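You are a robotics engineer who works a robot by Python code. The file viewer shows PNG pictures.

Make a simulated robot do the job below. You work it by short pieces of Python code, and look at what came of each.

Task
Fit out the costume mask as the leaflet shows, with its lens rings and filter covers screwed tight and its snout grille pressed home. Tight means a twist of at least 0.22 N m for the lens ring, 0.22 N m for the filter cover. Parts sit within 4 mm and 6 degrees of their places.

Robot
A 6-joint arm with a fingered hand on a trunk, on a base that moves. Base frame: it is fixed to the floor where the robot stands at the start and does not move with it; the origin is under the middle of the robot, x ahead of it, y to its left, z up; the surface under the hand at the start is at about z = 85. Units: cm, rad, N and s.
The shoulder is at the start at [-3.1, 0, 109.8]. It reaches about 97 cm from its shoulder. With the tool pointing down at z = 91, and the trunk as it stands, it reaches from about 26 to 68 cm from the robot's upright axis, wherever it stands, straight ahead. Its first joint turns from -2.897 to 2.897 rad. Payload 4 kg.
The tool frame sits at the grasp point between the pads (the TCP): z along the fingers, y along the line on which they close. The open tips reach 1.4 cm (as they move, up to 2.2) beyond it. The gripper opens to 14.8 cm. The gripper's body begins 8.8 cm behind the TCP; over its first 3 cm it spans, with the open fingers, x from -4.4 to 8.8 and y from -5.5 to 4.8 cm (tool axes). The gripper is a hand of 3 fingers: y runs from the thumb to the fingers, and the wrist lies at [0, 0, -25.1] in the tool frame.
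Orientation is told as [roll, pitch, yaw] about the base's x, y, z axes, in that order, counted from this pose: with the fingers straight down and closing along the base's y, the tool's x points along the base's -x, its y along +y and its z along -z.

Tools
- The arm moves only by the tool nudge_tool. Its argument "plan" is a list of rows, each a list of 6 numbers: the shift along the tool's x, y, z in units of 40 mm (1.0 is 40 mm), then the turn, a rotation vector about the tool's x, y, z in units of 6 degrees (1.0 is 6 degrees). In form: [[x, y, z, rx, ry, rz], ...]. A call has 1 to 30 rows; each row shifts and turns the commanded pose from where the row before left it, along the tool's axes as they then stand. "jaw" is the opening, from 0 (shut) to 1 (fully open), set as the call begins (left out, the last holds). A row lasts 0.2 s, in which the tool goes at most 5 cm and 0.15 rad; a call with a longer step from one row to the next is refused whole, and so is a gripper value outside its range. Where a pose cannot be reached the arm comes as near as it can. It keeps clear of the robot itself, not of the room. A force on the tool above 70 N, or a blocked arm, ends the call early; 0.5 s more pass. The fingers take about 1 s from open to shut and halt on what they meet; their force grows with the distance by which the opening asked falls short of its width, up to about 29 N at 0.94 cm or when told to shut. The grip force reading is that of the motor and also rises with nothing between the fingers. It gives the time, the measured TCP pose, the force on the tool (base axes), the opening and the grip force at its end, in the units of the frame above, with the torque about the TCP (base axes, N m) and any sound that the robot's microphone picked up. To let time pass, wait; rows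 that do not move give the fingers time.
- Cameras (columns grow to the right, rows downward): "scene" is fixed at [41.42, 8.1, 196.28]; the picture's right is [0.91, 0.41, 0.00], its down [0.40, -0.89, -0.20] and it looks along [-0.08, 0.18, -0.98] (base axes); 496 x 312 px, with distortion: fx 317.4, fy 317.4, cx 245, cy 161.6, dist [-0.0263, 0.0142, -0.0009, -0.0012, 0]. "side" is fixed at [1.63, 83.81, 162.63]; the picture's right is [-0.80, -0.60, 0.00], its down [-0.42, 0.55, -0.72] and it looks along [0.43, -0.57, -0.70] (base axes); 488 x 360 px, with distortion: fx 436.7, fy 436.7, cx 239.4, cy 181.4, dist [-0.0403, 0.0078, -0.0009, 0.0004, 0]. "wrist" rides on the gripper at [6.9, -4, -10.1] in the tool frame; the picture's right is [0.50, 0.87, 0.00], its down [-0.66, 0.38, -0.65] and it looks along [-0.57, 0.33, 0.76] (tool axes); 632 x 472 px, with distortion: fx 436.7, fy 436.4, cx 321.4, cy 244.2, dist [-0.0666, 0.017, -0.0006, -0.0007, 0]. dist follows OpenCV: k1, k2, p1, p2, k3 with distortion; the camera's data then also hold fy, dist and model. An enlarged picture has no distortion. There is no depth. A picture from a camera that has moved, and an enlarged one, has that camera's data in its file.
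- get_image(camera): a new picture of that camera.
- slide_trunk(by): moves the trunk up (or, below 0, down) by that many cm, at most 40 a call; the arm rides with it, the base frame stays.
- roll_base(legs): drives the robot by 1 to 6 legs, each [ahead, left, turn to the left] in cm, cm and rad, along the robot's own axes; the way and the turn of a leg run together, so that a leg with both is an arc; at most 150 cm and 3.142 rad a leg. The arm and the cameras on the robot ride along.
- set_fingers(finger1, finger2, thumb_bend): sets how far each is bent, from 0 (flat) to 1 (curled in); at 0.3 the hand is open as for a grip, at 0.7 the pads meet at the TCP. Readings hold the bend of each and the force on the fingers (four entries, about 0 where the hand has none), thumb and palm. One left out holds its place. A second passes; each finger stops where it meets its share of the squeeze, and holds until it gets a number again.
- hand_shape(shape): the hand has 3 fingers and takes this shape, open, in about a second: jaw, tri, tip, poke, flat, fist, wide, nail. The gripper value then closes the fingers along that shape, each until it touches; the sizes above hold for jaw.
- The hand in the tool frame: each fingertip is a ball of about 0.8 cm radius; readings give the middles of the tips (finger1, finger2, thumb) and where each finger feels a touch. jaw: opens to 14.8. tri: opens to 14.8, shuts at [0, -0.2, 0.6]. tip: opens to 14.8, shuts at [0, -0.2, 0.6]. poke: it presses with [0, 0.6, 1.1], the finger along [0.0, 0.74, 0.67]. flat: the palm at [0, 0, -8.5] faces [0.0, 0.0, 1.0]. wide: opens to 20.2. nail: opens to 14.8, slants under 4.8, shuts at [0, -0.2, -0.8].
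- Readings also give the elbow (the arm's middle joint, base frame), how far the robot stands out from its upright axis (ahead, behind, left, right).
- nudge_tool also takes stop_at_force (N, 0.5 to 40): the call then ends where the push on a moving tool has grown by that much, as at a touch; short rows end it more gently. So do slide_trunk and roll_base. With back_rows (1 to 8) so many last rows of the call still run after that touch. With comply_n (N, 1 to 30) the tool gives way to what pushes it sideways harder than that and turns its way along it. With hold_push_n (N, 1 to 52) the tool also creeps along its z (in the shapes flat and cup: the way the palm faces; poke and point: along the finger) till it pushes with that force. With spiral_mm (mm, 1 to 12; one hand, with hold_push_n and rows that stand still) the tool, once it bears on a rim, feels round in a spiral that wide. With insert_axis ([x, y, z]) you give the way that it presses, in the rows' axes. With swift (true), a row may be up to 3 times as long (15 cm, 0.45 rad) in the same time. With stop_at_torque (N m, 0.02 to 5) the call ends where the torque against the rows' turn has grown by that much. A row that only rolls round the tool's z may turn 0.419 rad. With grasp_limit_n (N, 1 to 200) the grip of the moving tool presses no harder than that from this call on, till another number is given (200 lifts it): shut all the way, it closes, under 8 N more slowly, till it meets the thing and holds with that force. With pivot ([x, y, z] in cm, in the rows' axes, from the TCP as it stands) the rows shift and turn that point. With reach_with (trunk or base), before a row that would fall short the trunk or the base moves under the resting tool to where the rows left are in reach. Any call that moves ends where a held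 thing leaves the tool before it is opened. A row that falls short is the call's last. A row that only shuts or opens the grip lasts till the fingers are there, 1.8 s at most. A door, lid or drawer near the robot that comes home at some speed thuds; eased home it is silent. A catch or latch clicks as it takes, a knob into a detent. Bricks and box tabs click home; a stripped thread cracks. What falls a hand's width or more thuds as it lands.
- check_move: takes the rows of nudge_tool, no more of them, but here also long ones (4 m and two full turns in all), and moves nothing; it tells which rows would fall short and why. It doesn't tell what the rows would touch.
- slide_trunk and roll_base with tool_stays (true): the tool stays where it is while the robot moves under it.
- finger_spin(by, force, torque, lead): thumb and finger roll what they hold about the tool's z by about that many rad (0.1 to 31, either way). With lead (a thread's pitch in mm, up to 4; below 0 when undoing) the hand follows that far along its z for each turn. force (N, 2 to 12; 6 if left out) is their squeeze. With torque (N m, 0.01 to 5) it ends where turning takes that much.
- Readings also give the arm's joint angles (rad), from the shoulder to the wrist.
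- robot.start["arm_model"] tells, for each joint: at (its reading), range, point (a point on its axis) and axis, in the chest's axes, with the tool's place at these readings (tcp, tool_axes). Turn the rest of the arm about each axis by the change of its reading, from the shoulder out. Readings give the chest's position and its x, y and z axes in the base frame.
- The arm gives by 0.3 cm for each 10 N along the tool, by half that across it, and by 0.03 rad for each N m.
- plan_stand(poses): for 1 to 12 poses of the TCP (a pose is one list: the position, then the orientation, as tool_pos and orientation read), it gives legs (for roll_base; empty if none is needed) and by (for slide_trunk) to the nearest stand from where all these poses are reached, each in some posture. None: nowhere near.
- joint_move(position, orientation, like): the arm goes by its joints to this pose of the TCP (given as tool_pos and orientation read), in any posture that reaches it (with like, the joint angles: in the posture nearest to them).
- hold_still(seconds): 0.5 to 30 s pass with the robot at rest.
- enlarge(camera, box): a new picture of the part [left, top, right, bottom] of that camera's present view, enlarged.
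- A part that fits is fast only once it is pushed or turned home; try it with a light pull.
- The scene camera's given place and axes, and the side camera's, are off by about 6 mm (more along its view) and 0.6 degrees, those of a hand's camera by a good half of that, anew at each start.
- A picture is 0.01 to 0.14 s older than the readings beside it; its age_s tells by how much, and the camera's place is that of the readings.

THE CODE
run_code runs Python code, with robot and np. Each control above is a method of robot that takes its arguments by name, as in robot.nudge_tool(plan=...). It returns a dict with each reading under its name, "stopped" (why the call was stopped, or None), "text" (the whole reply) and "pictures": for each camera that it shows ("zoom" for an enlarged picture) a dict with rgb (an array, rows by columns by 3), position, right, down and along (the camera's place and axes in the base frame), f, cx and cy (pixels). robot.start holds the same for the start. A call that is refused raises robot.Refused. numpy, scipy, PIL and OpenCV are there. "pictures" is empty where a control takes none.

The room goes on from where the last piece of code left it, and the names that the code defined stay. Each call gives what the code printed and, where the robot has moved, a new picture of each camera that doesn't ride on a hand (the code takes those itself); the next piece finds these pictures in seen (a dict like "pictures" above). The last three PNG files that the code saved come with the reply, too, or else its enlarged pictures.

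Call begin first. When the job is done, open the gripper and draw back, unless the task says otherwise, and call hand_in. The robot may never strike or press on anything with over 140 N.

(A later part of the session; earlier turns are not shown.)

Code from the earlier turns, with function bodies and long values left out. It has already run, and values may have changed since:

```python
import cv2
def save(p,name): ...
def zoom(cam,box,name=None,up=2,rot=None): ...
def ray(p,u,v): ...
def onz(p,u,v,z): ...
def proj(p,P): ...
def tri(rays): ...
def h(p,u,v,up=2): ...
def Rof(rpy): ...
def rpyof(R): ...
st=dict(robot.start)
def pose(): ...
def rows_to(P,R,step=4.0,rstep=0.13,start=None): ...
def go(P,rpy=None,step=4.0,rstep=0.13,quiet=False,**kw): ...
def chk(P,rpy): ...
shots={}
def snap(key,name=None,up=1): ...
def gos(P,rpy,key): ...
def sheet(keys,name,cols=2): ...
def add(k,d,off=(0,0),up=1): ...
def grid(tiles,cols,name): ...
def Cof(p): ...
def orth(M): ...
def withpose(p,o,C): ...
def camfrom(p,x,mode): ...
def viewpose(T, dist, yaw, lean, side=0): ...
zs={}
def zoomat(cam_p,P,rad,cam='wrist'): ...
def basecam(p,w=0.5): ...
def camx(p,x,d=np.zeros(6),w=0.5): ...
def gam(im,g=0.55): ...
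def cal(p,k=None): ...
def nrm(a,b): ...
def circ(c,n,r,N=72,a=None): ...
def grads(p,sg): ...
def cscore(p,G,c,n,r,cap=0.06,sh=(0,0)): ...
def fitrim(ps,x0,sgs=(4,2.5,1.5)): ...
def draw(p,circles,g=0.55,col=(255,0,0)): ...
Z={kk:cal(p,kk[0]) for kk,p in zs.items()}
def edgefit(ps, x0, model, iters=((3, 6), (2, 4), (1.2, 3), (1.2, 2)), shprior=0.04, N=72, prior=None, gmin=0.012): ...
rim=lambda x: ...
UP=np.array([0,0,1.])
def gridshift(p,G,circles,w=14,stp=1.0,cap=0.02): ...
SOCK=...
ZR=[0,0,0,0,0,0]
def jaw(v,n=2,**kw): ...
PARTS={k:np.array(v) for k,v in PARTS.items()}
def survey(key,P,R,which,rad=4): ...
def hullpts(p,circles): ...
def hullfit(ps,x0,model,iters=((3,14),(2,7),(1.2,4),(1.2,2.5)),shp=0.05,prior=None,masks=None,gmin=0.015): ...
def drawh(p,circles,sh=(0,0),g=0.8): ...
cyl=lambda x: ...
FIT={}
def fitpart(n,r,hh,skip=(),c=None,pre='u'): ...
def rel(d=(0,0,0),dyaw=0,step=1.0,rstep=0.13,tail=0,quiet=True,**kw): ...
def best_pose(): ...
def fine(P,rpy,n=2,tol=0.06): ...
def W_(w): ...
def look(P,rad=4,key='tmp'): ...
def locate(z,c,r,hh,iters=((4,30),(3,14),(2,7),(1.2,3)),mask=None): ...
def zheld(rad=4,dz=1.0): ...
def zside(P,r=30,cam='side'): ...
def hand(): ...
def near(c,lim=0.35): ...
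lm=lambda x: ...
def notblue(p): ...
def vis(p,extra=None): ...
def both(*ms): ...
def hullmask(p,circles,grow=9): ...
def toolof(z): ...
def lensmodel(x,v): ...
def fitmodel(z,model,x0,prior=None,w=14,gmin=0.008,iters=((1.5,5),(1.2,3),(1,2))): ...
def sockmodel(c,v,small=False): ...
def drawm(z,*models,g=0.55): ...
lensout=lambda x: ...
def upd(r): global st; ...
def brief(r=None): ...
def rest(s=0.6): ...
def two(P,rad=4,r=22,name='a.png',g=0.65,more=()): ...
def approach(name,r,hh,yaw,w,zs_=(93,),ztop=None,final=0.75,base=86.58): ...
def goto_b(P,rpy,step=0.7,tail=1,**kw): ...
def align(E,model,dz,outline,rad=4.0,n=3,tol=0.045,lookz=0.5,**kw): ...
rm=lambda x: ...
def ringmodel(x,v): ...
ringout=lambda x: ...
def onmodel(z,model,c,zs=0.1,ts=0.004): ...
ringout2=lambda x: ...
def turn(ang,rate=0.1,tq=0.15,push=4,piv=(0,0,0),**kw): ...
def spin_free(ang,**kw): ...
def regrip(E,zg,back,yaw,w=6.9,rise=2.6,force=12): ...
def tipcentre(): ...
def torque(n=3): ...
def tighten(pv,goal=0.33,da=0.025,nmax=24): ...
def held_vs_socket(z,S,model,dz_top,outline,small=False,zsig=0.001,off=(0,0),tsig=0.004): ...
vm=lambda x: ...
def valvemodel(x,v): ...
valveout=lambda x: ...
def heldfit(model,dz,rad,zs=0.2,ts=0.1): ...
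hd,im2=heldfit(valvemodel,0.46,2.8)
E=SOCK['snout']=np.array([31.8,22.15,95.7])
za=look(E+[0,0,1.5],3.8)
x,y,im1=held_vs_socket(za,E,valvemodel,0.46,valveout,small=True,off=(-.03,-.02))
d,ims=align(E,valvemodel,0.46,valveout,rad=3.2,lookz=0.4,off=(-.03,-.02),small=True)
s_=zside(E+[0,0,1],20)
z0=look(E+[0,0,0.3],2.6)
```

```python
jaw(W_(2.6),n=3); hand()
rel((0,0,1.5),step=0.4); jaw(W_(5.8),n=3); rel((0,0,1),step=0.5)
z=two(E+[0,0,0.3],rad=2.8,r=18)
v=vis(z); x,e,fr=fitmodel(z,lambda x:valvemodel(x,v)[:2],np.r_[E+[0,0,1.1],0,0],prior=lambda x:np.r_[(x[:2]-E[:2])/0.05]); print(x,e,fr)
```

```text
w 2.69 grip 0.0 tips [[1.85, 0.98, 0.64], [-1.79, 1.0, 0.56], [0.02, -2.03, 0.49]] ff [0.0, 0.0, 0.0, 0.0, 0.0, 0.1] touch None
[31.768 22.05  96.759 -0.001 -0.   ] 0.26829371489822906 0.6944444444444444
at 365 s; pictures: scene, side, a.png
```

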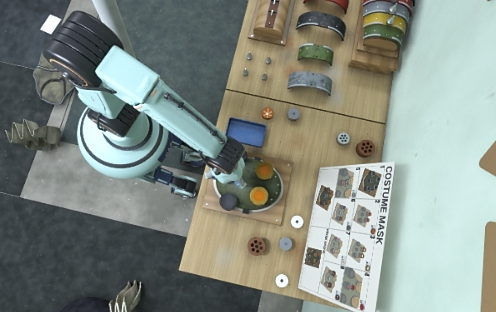

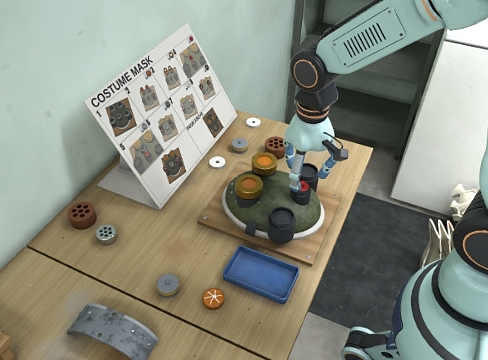

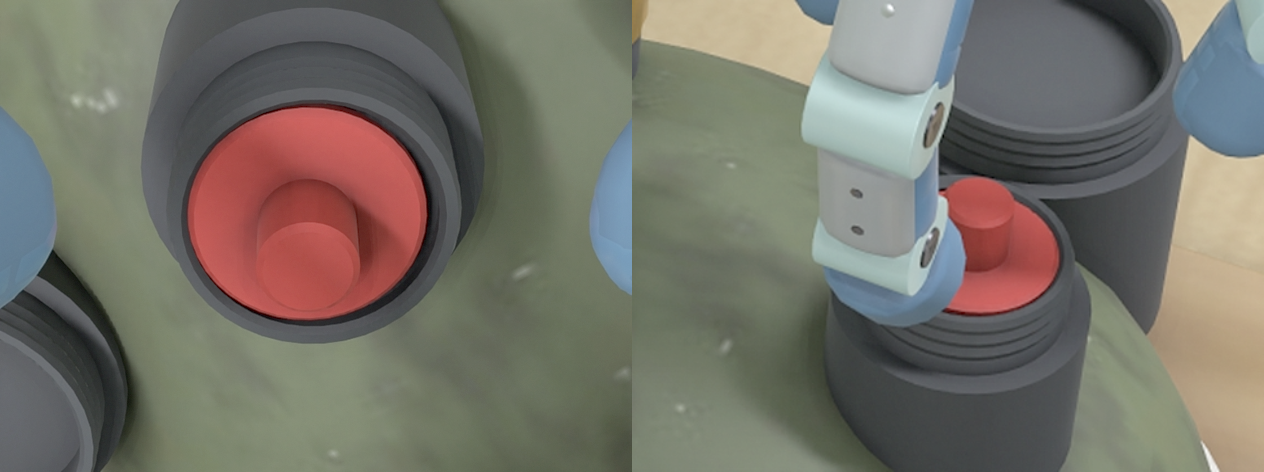

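```python
rel((0,0,4),step=1.5)
go((50,44,103),(0,0,-0.3),step=3,quiet=True)
for P in [(63.1,52.9,87.3),(63.1,52.9,92),(63.1,52.9,97),(61,52,100),(71.8,53,88.5),(71.8,53,92)]:
    print(P,chk(P,(0,0,-0.3)).split('\n')[0])
```

```text
(63.1, 52.9, 87.3) would fall short: row 3 (row 3: the arm is stretched; short by 2.5 cm and 0.0 rad; the last pose is in reach with the trunk moved by 5.0 cm; with reach_with the robot looks for a place from which the rows are in reach)
(63.1, 52.9, 92) would fall short: row 2 (row 2: the arm is stretched; short by 2.4 cm and 0.0 rad; the last pose is in reach with the trunk moved by 5.0 cm; with reach_with the robot looks for a place from which the rows are in reach)
(63.1, 52.9, 97) would fall short: row 2 (row 2: the arm is stretched; short by 2.9 cm and 0.0 rad; no clear posture reaches the last pose from here; it does with the base 10.0 cm ahead and 0.0 to the left; it does with the tool turned by [0.506, -0.157, 0.0] rad about the base axes; with reach_with the robot looks for a place from which the rows are in reach)
(61, 52, 100) would fall short: row 2 (row 2: the arm is stretched; short by 0.9 cm and 0.0 rad; the last pose is in reach with the trunk moved by 5.0 cm; with reach_with the robot looks for a place from which the rows are in reach)
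(71.8, 53, 88.5) would fall short: row 2, 3 (row 2: the arm is stretched; short by 2.9 cm and 0.0 rad; no clear posture reaches the last pose from here; it does with the base 20.0 cm ahead and 0.0 to the left; with reach_with the robot looks for a place from which the rows are in reach)
(71.8, 53, 92) would fall short: row 2, 3 (row 2: the arm is stretched; short by 3.0 cm and 0.0 rad; no clear posture reaches the last pose from here; it does with the base 20.0 cm ahead and 0.0 to the left; with reach_with the robot looks for a place from which the rows are in reach)
at 369 s; pictures: scene, side
```

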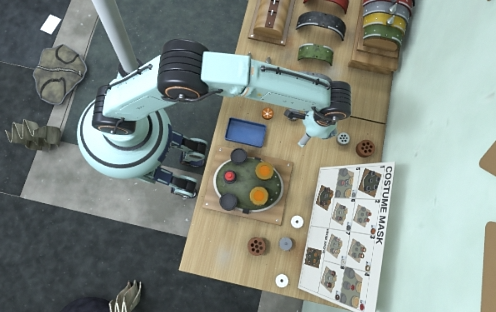

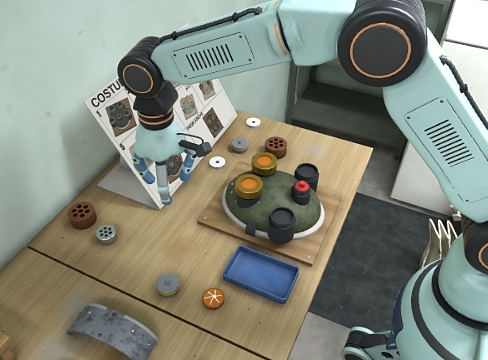

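```python
go((40,20,108),(0,0,-0.3),step=3,quiet=True)
go((30,0,108),(0,0,0.3),step=3,quiet=True)
print(chk((13,-8,100),(0,0,0.45)))
go((13,-8,100),(0,0,0.45),step=2.5)
p=snap('under','a.png',2)
zoom('scene',[120,110,260,230],'b.png')
```

```text
would fall short: row 3 (row 3: joint 6 at its end (1 is at the shoulder); short by 7.0 cm and 0.052 rad; another posture of the arm reaches the last pose; with reach_with the robot looks for a place from which the rows are in reach)
fingertips at the last pose, as now bent (base frame): [[9.2, -7.7, 99.4], [15.0, -5.0, 99.3], [14.5, -11.3, 99.4]]
  >> ['out of reach, approached as far as the arm can: row 7 (row 7: joint 6 at its end (1 is at the shoulder); short by 2.5 cm and 0.035 rad)']
t 375.0 pos [18.94, -5.12, 102.6] ori [-0.004, 0.011, 0.395] F [-0.2, -0.1, -0.8] M [-0.01, 0.01, 0.02] w 5.83 grip 0.1 stop
at 375 s; pictures: scene, side, a.png, b.png
```

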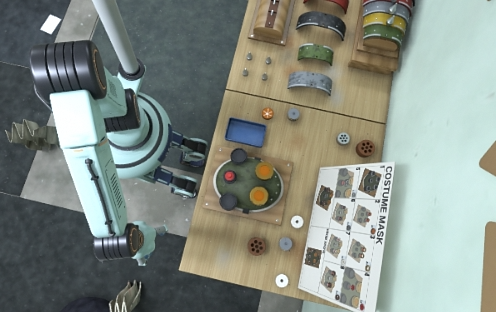

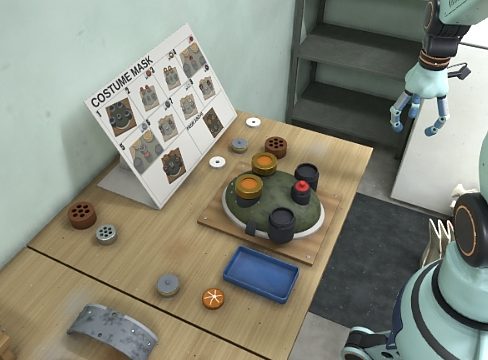

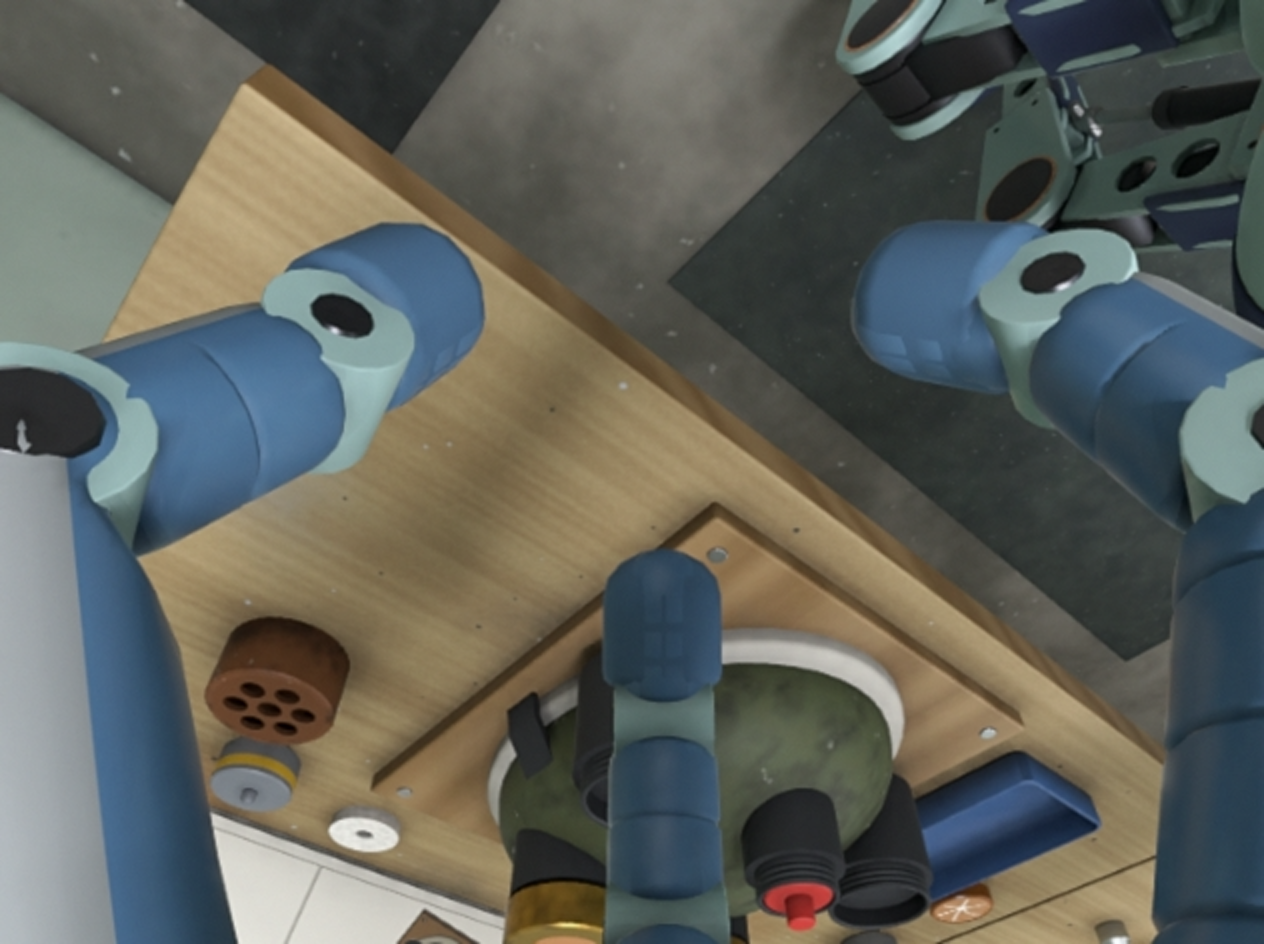

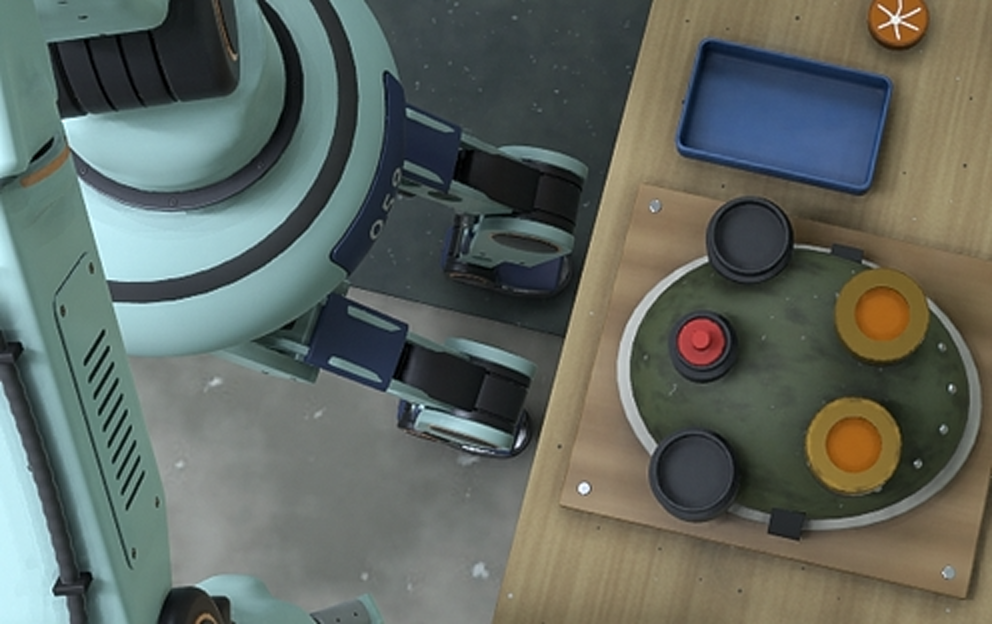

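```python
TH=0.196; eu=np.array([np.cos(TH),np.sin(TH),0]); ev=np.array([-np.sin(TH),np.cos(TH),0])
uv_=lambda P:(round(float(P@eu),1),round(float(P@ev),1),round(float(P[2]),1))
q=cal(shots['under'])
for a in [(245,85),(700,418),(1100,722)]: print('edge',uv_(onz(q,a[0]/2,a[1]/2,85)))
zb=zoom('scene',[120,110,260,230])
print('edge in scene',uv_(onz(zb,590/2,240/2,85)))
for zz in (75,80,85,90,95): print('belly',uv_(onz(zb,404/2,140/2,zz)),uv_(onz(zb,385/2,240/2,zz)))
print('base',uv_(np.r_[st['robot x, y, heading'][:2],0]))
# belly outline from earlier wrist views (base then at the origin, heading 0)
for k,pts in [('t4',[(158,228),(160,205),(150,262)]),('m4',[(455,755-472+0)])]:
    for a in pts:
        o,d=ray(cal(shots[k],k),*a); print(k,[np.round(o+d*(zz-o[2])/d[2],1) for zz in (90,85,80,75)])
go((30,5,108),(0,0,0.0),step=3,quiet=True)
go((36,22,110),(0,0,-0.3),step=3)
```

```text
edge (25.4, -17.9, 85.0)
edge (25.3, 0.7, 85.0)
edge (25.5, 31.2, 85.0)
edge in scene (23.9, 20.5, 85.0)
belly (6.4, 26.7, 75.0) (7.1, 18.8, 75.0)
belly (7.9, 25.6, 80.0) (8.6, 18.1, 80.0)
belly (9.4, 24.5, 85.0) (10.0, 17.3, 85.0)
belly (10.8, 23.4, 90.0) (11.5, 16.5, 90.0)
belly (12.3, 22.3, 95.0) (12.9, 15.7, 95.0)
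base (3.3, 24.2, 0.0)
t4 [array([20.4, 17. , 90. ]), array([15.5, 13.1, 85. ]), array([10.7,  9.2, 80. ]), array([ 5.8,  5.3, 75. ])]
t4 [array([20.9, 19.6, 90. ]), array([16.2, 16.1, 85. ]), array([11.5, 12.7, 80. ]), array([ 6.7,  9.2, 75. ])]
t4 [array([18.8, 12.6, 90. ]), array([13.6,  7.8, 85. ]), array([ 8.5,  3.1, 80. ]), array([ 3.3, -1.6, 75. ])]
m4 [array([22.5,  7.1, 90. ]), array([17.2,  5. , 85. ]), array([11.9,  3. , 80. ]), array([ 6.6,  0.9, 75. ])]
t 378.6 pos [35.84, 21.98, 109.99] ori [-0.003, -0.006, -0.301] F [-0.2, -0.4, 0.0] M [0.04, -0.01, 0.0] w 5.83 grip 0.1 stop
at 379 s; pictures: scene, side, 647_zoom.png
```

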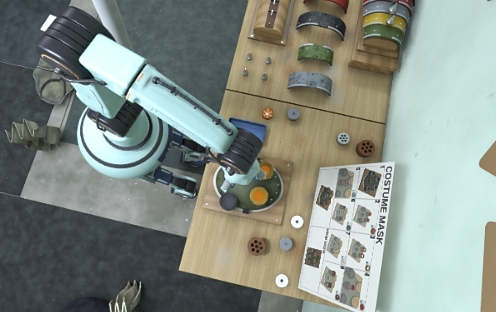

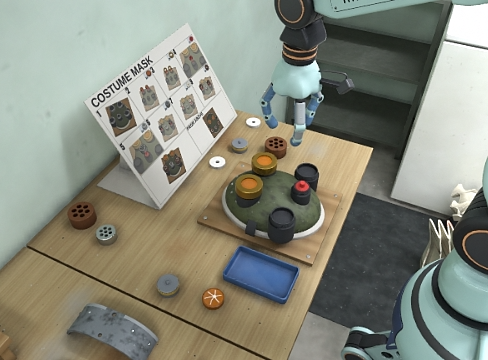

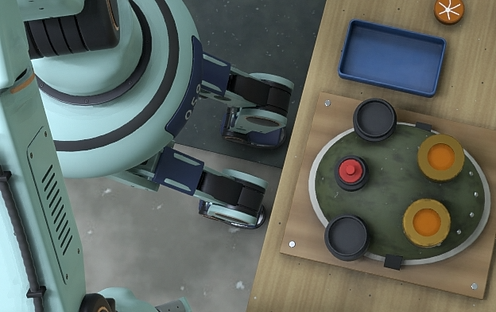

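```python
r=upd(robot.roll_base(legs=[[4,8,0]])); brief(); print(st['robot x, y, heading'],uv_(np.r_[st['robot x, y, heading'][:2],0]))
PARTS['grille']=np.array([63.1,52.9,87.2]); PARTS['coverL']=np.array([71.8,53,88.])
go((52,48,104),(0,0,-0.3),step=3,quiet=True)
survey('w0',(58,51,97),(0,0,-0.2),['grille','coverL'],4)
survey('w1',(60,56,96),(0,0,-1.5),['grille','coverL'],4)
ks=[k for k in zs if k[0][0]=='w']; print(ks)
grid([gam(zs[k]['rgb'],0.8) for k in ks],2,'a.png')
```

```text
t 380.3 pos [38.27, 30.65, 110.01] ori [-0.001, -0.006, -0.301] F [-0.3, -0.1, 0.1] M [-0.03, 0.0, 0.01] w 5.83 grip 0.1 stop 
[0.81, 33.48, 0.192] (7.3, 32.7, 0.0)
t 383.9 pos [57.98, 50.81, 97.06] ori [0.0, -0.004, -0.198] F [-0.1, 0.8, 0.1] M [-0.04, 0.0, 0.02] w 5.83 grip 0.1 stop 
t 387.0 pos [60.29, 55.71, 95.98] ori [0.002, -0.003, -1.499] F [-0.8, 0.3, -0.5] M [-0.02, 0.01, 0.0] w 5.83 grip 0.0 stop 
[('w0', 'grille'), ('w0', 'coverL'), ('w1', 'grille'), ('w1', 'coverL')]
at 387 s; pictures: scene, side, a.png
```

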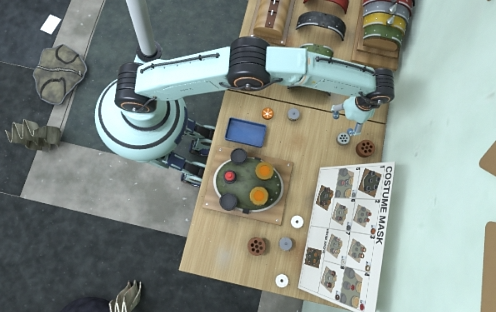

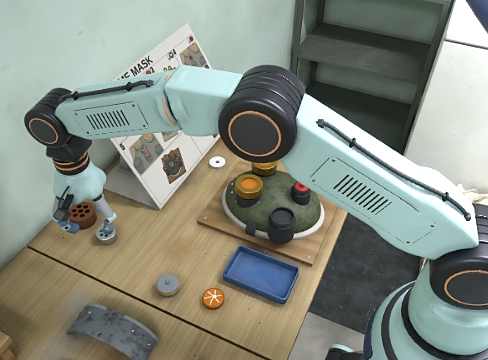

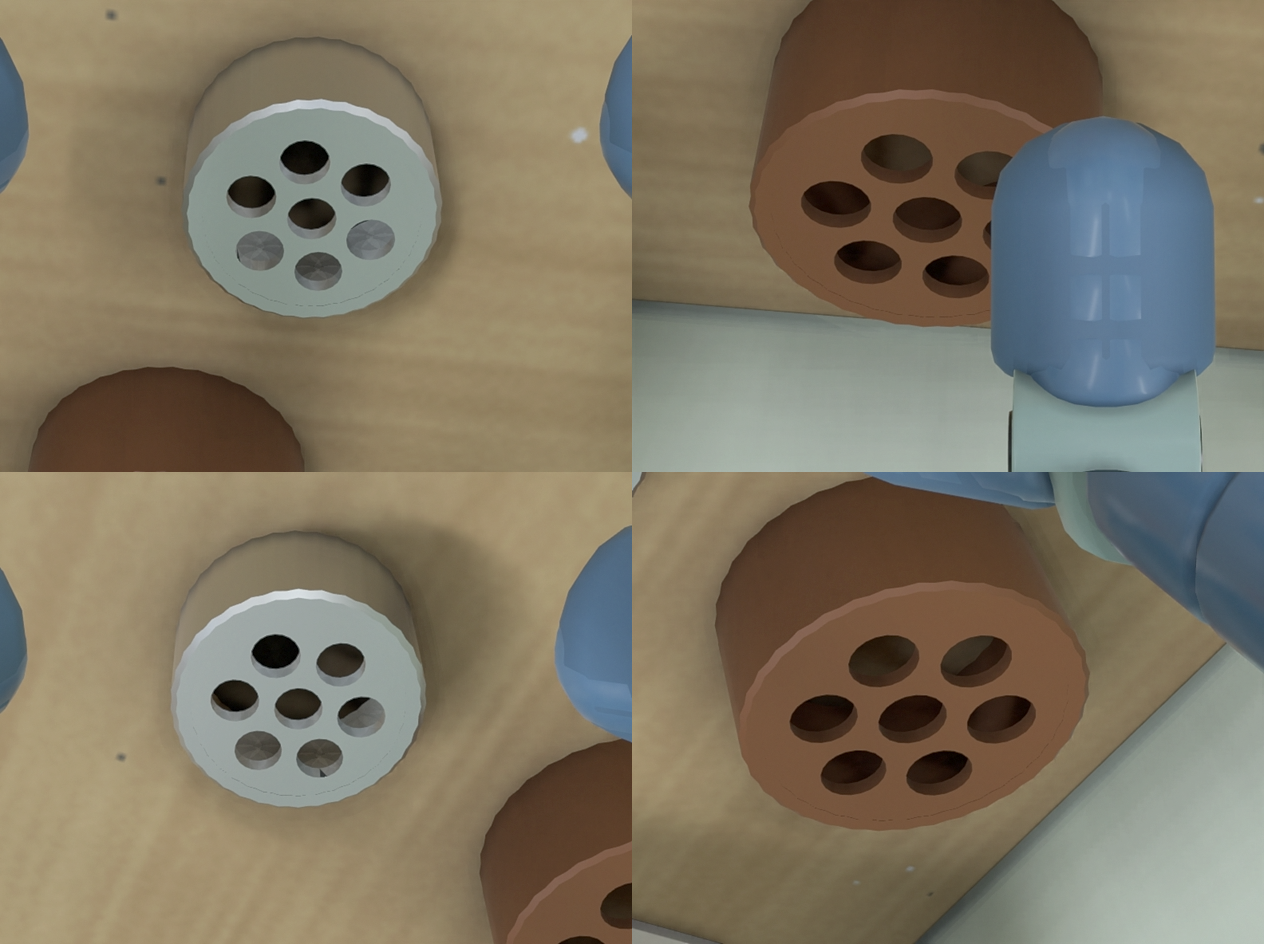

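```python
g=tri([ray(Z[('w0','grille')],311,218),ray(Z[('w1','grille')],298,235)]); cv=tri([ray(Z[('w0','coverL')],295,219),ray(Z[('w1','coverL')],278,246)]); print(g,cv)
gm=lambda x:[(x[:3],UP,x[3]),(x[:3]-[0,0,0.1],UP,x[4],near(x[:3],-0.1)),(x[:3]-[0,0,x[5]],UP,x[4],near(x[:3],0.3))]
tl=[]
for n,c0,x0 in [('grille',g[0],[0.4,2.2,2.4]),('coverL',cv[0],[0.55,3.0,3.3])]:
    ps=[Z[('w0',n)],Z[('w1',n)]]
    x,sh,e,fr=edgefit(ps,np.r_[c0,x0],gm,iters=((2,9),(1.2,4),(1.2,3),(1,2)),shprior=0.005); print(n,x,e,fr); PARTS[n]=x[:3]; FIT[n]=x
    tl+=[drawh(p,[m[:3] for m in gm(x)],s_) for p,s_ in zip(ps,sh)]
grid(tl,2,'a.png')
hs=[onz(Z[('w0','grille')],*a,PARTS['grille'][2])-PARTS['grille'] for a in [(304,162),(366,185),(370,240),(318,271),(259,251),(251,197)]]
print([round(np.degrees(np.arctan2(h_[1],h_[0]))%60,1) for h_ in hs],[round(np.linalg.norm(h_),2) for h_ in hs])
zoom('scene',[299,243,329,273],'b.png',up=3,rot=1)
```

```text
(array([62.853, 52.729, 87.083]), [0.02174818550691759, 0.02174818550690705]) (array([71.454, 52.521, 88.082]), [0.003739982063233705, 0.0037399820632206915])
grille [62.855 52.738 86.91   0.33   2.237  2.038] 0.7220754558956659 0.49537037037037035
coverL [71.492 52.525 88.08   0.578  2.993  3.144] 0.2627818731393967 0.5277777777777778
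[np.float64(25.9), np.float64(20.7), np.float64(21.3), np.float64(25.9), np.float64(29.9), np.float64(30.6)] [np.float64(1.03), np.float64(1.09), np.float64(1.17), np.float64(1.21), np.float64(1.18), np.float64(1.07)]
at 387 s; pictures: a.png, b.png
```

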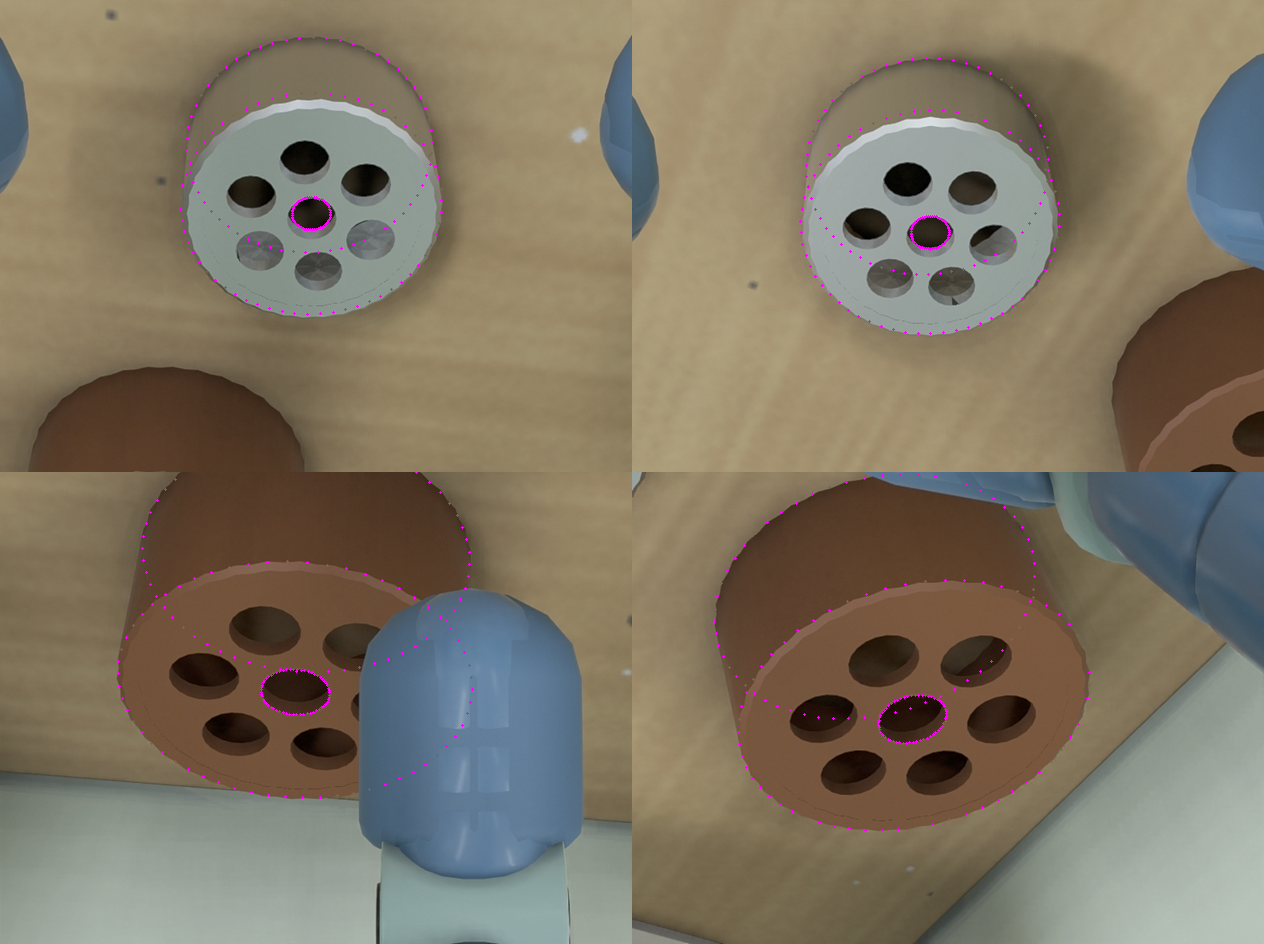

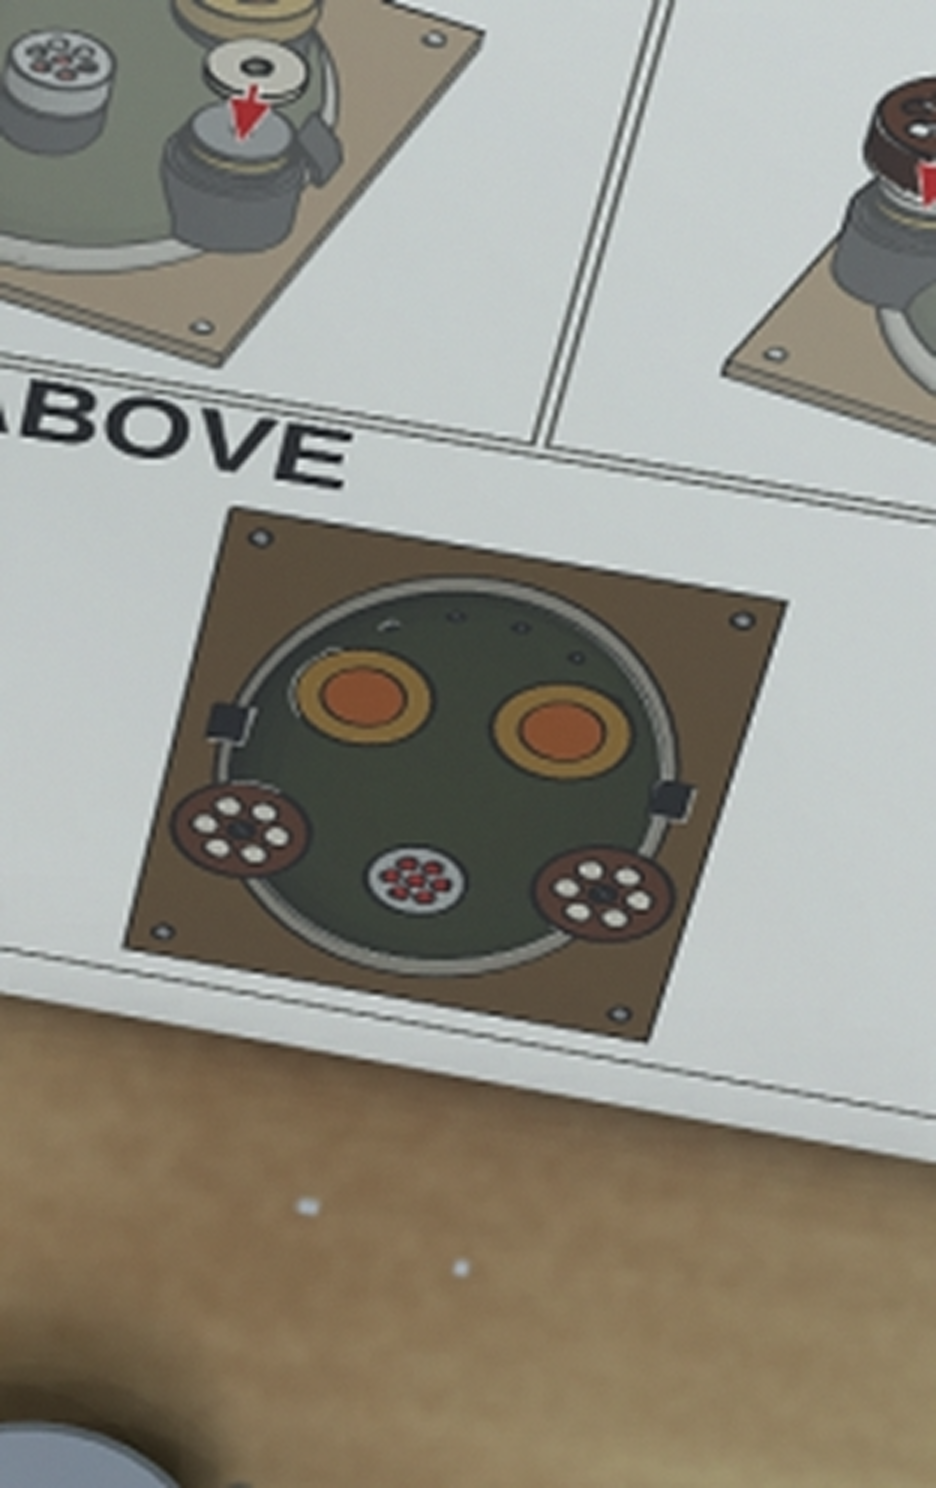

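```python
def grillemodel(x,v):
    n=nrm(*x[3:5]); c=np.array(x[:3])
    return [(c,n,0.4,both(v,near(c,0.1))),(c-n*0.1,n,2.2,both(v,near(c,-0.1))),(c,n,2.12,both(v,near(c,0.2))),(c-n*GH,n,2.2,both(v,near(c,0.3)))]
gm2=lambda x:[(x[:3],UP,x[3],near(x[:3],0.1)),(x[:3]-[0,0,0.1],UP,x[4],near(x[:3],-0.1)),(x[:3],UP,x[6],near(x[:3],0.2)),(x[:3]-[0,0,x[5]],UP,x[4],near(x[:3],0.3))]
x,sh,e,fr=edgefit([Z[('w0','grille')],Z[('w1','grille')]],np.r_[g[0],0.4,2.2,2.2,2.12],gm2,iters=((1.2,3),(1.2,3),(1,2)),shprior=0.005); print(x,e,fr); GH=2.2
grilleout=lambda x:[(x[:3],UP,2.2),(x[:3]-[0,0,GH],UP,2.2)]
c=np.array([62.86,52.73,87.1])
go((c[0]-1,c[1],95),(0,0,0.5),step=2,quiet=True)
go((c[0],c[1],90.3),(0,0,0.5),step=1,quiet=True)
z=look(c-[0,0,.5],3.6); x,e,im1=onmodel(z,grillemodel,c,0.001); print(x,e)
assert np.linalg.norm(x[:2]-c[:2])<0.35
c[:2]=(c[:2]+x[:2])/2
r=goto_b([c[0],c[1],87.05],(0,0,0.5),step=0.5,stop_at_force=4); assert not r['stopped']
z=look(c-[0,0,.5],3.6); x,e,im2=onmodel(z,grillemodel,c,0.001); p,R=toolof(z); print(x,e,p)
grid([im1,im2],2,'a.png')
```

```text
[62.878 52.674 87.072  0.412  2.159  2.399  2.103] 0.4578497825458301 0.4184027777777778
[62.795 52.673 87.1    0.004  0.016] 0.6170773711787805
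[62.824 52.726 87.1    0.004 -0.001] 0.790584862197943 [62.881 52.692 87.082]
at 394 s; pictures: scene, side, a.png
```

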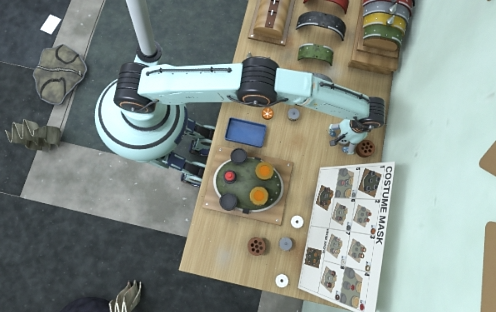

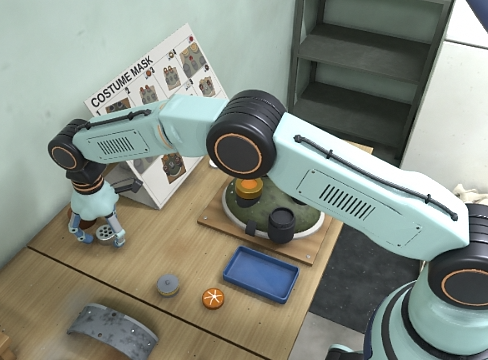

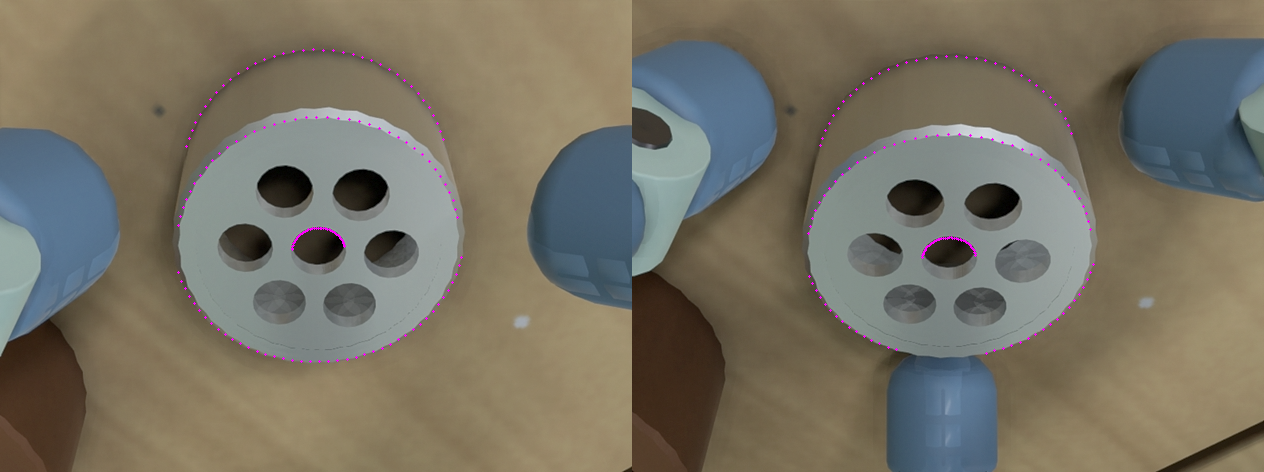

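```python
upd(robot.nudge_tool(plan=[ZR]*4,jaw=0.0,grasp_limit_n=16)); brief(); hand()
rel((0,0,1.5),step=0.4); hand(); assert st['width']>3.4
go((61,52,95),step=1.5,quiet=True)
go((52,47,103),(0,0,0.2),step=2.5,quiet=True)
E=SOCK['snout']=np.array([31.75,22.15,95.7])
go((E[0],E[1],103),(0,0,-0.277),step=2.5,quiet=True); hand()
za=look(E+[0,0,3],5)
p,R=toolof(za); x,e,im1=onmodel(za,grillemodel,p+R@[0,0,0.0],0.1,0.03); hd=R.T@(x[:3]-p); print(x,hd,e,tipcentre())
v2=vis(za,hullmask(za,grilleout(x))); y,e2,fr=fitmodel(za,lambda y:sockmodel(y,v2,True),E,prior=lambda y:(y[2]-E[2])/0.003,gmin=0.005,w=20); print(y,e2,fr)
grid([im1,drawm(za,sockmodel(y,v2,True))],2,'a.png')
```

```text
t 395.5 pos [62.86, 52.73, 87.05] ori [-0.004, -0.001, 0.496] F [-0.3, 0.3, -0.3] M [0.0, -0.01, 0.03] w 4.11 grip 16.2 stop 
w 4.11 grip 16.2 tips [[2.34, 1.47, 0.47], [-2.32, 1.23, 0.52], [0.0, -2.73, 0.52]] ff [13.9, 14.0, 0.0, 0.1, 13.6, 0.0] touch [[1.8, 1.22, 0.52], [-1.84, 0.94, 0.45], [0.15, -2.3, 0.49]]
w 4.06 grip 15.4 tips [[2.31, 1.31, 0.53], [-2.33, 1.29, 0.48], [0.0, -2.73, 0.52]] ff [14.5, 13.9, 0.0, 0.0, 13.8, 0.0] touch [[1.76, 1.21, 0.53], [-1.78, 0.92, 0.47], [0.1, -2.14, 0.51]]
w 4.05 grip 16.2 tips [[2.28, 1.42, 0.44], [-2.18, 1.28, 0.53], [0.0, -2.73, 0.52]] ff [14.0, 14.5, 0.1, 0.0, 13.2, 0.1] touch [[1.77, 1.2, 0.5], [-1.9, 1.07, 0.43], [0.05, -2.19, 0.57]]
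[ 31.777  22.429 103.304   0.017   0.004] [ 0.078 -0.06  -0.244] 0.643454078563392 [ 0.09  -0.083]
[31.739 22.109 95.7  ] 0.7521053748502948 0.3888888888888889
at 403 s; pictures: scene, side, a.png
```

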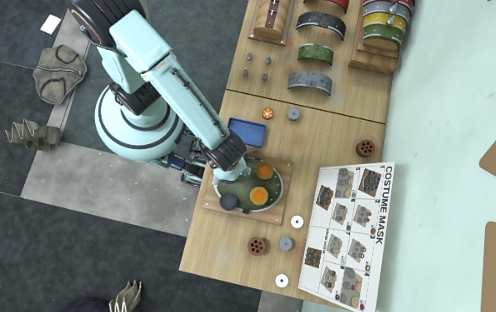

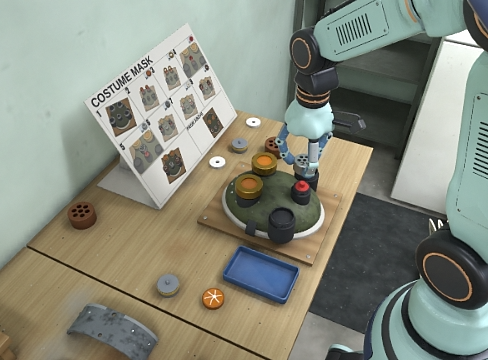

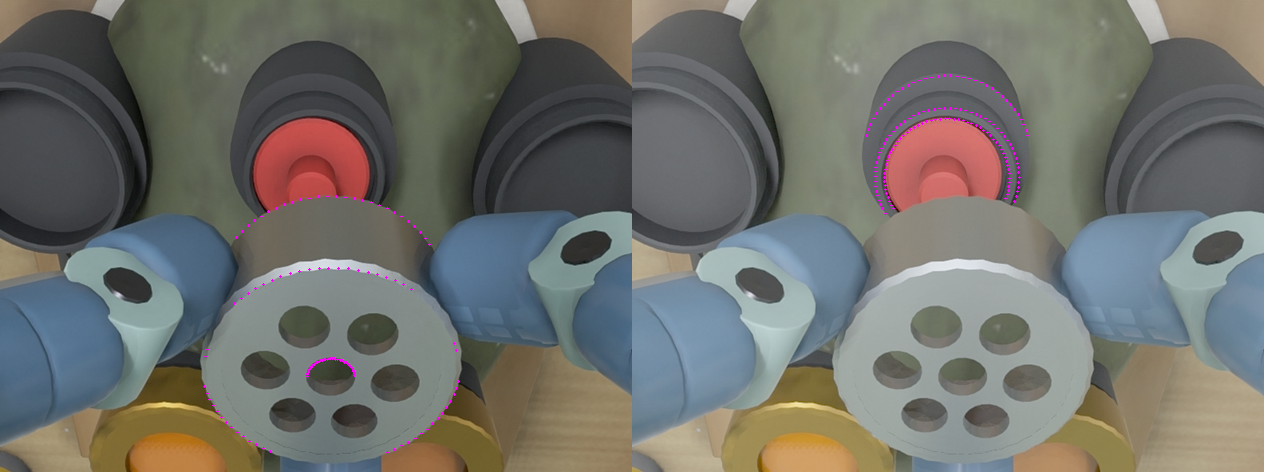

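```python
hs=[onz(za,*a,x[2])-x[:3] for a in [(304,327),(372,333),(395,383),(354,421),(292,415),(265,370)]]
hs=np.array(hs); hs-=hs.mean(0); print('holes',np.degrees(np.arctan2(hs[:,1],hs[:,0]))%60)
v=vis(za)
def gmod(x,v): 
    c=np.array(x[:3]); return [(c,UP,0.41,both(v,near(c,0.1))),(c-UP*0.1,UP,x[4],both(v,near(c,-0.1))),(c,UP,x[5],both(v,near(c,0.2))),(c-UP*x[3],UP,x[4],both(v,near(c,0.3)))]
xx,sh,e,fr=edgefit([za],np.r_[x[:3],2.25,2.18,2.1],lambda x_:gmod(x_,v),iters=((1.2,3),(1,2)),shprior=1e-5,prior=lambda x_:(x_[2]-x[2])/0.001); print(xx,e,R.T@(xx[:3]-p))
rel((y[0]-x[0],y[1]-x[1],-3.2),step=0.8,tail=1)
rel((0,0,98.3-best_pose()[0][2]),step=0.5,tail=1)
E=SOCK['snout']=np.array([31.73,22.12,95.7])
d,ims=align(E,grillemodel,hd[2],grilleout,rad=3.9,lookz=1.2,off=hd[:2],small=True)
s_=zside(E+[0,0,1],20)
grid(ims+[cv2.resize(gam(s_['rgb'],.7),(632,472))],2,'a.png'); brief()
```

```text
holes [37.545 38.062 36.987 37.502 37.19  37.306]
[ 31.776  22.423 103.304   2.257   2.198   2.087] 0.25220267410285385 [ 0.077 -0.066 -0.244]
held [31.763 22.173 98.63   0.012  0.011] tool [ 0.078 -0.058 -0.243] e 0.76 | socket vs map [-0.03   0.072  0.   ] e 0.20 0.13 | move [-0.063  0.019]
held [31.601 22.075 98.69   0.013  0.011] tool [ 0.079 -0.058 -0.243] e 0.83 | socket vs map [-0.091  0.021  0.   ] e 0.24 0.13 | move [0.038 0.065]
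held [31.735 22.208 98.803  0.014  0.01 ] tool [ 0.079 -0.055 -0.243] e 0.81 | socket vs map [0.034 0.03  0.   ] e 0.31 0.13 | move [ 0.03  -0.058]
t 406.3 pos [31.78, 22.13, 98.54] ori [-0.01, 0.003, -0.277] F [-0.6, 0.3, -0.3] M [-0.01, 0.0, -0.01] w 4.02 grip 16.5 stop
at 406 s; pictures: scene, side, a.png
```

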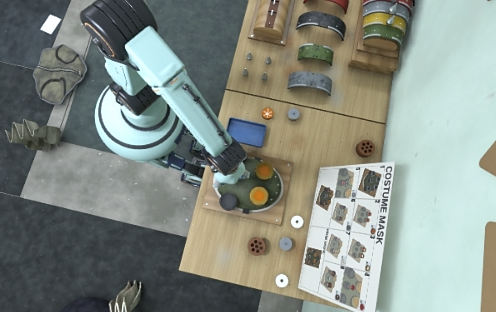

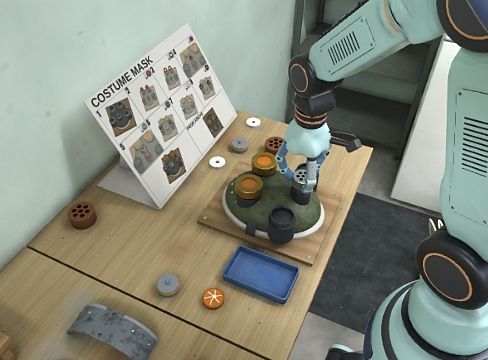

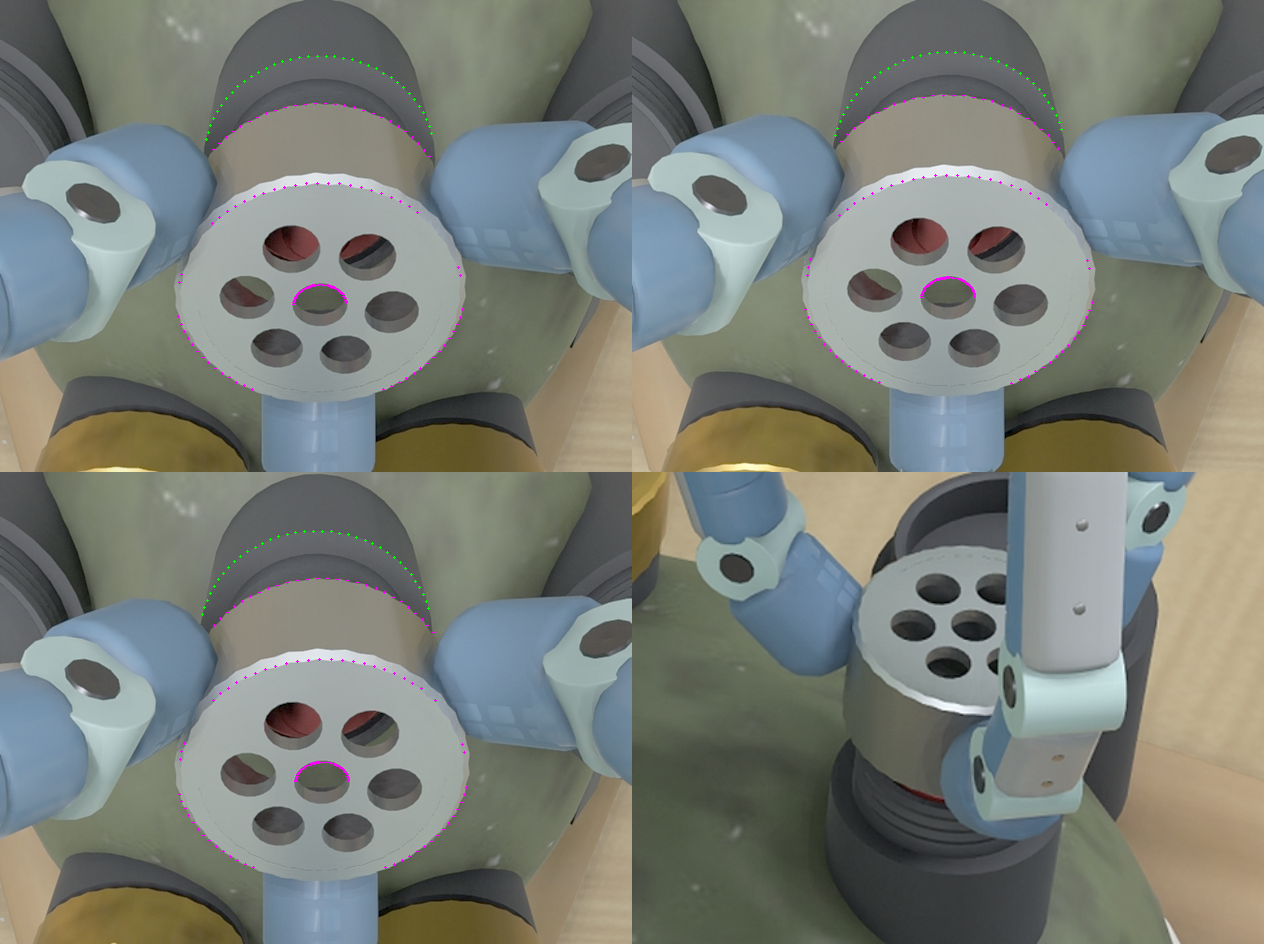

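```python
GH=2.26
p,R=pose(); upd(robot.nudge_tool(plan=rows_to(p+[0.02,-0.03,-0.25],Rof((-0.001,0,-0.277+0.066)),1.0)+[ZR]))
d,ims=align(E,grillemodel,hd[2],grilleout,rad=3.9,lookz=1.2,off=hd[:2],small=True,n=2,tol=0.07)
rel((d[0]*.5,d[1]*.5,-1.9),step=0.1,stop_at_force=3.0,quiet=False); rest(); hand()
z=two(E+[0,0,1],rad=3.9,r=20,more=ims[-1:])
```

```text
held [31.814 22.145 98.509 -0.001  0.001] tool [ 0.078 -0.05  -0.243] e 0.83 | socket vs map [0.075 0.014 0.   ] e 0.23 0.12 | move [-0.009 -0.011]
  >> ['heard: snap']
t 411.3 pos [31.87, 22.3, 97.0] ori [0.003, 0.002, -0.214] F [0.3, -1.6, 2.6] M [-0.04, -0.04, -0.02] w 4.01 grip 16.6 stop stopped in row 18: the force on the tool changed by as much as was asked; the commanded po
rest pos [31.87, 22.3, 97.0] meanF [0.28, -0.83, 2.66] M [-0.04, -0.01, 0.01]
w 4.01 grip 16.0 tips [[2.36, 1.46, 0.51], [-2.31, 1.25, 0.69], [0.0, -2.73, 0.52]] ff [13.9, 15.2, 0.0, 0.1, 14.6, 0.1] touch [[1.77, 1.2, 0.54], [-1.9, 0.98, 0.56], [0.06, -2.27, 0.51]]
at 412 s; pictures: scene, side, a.png
```

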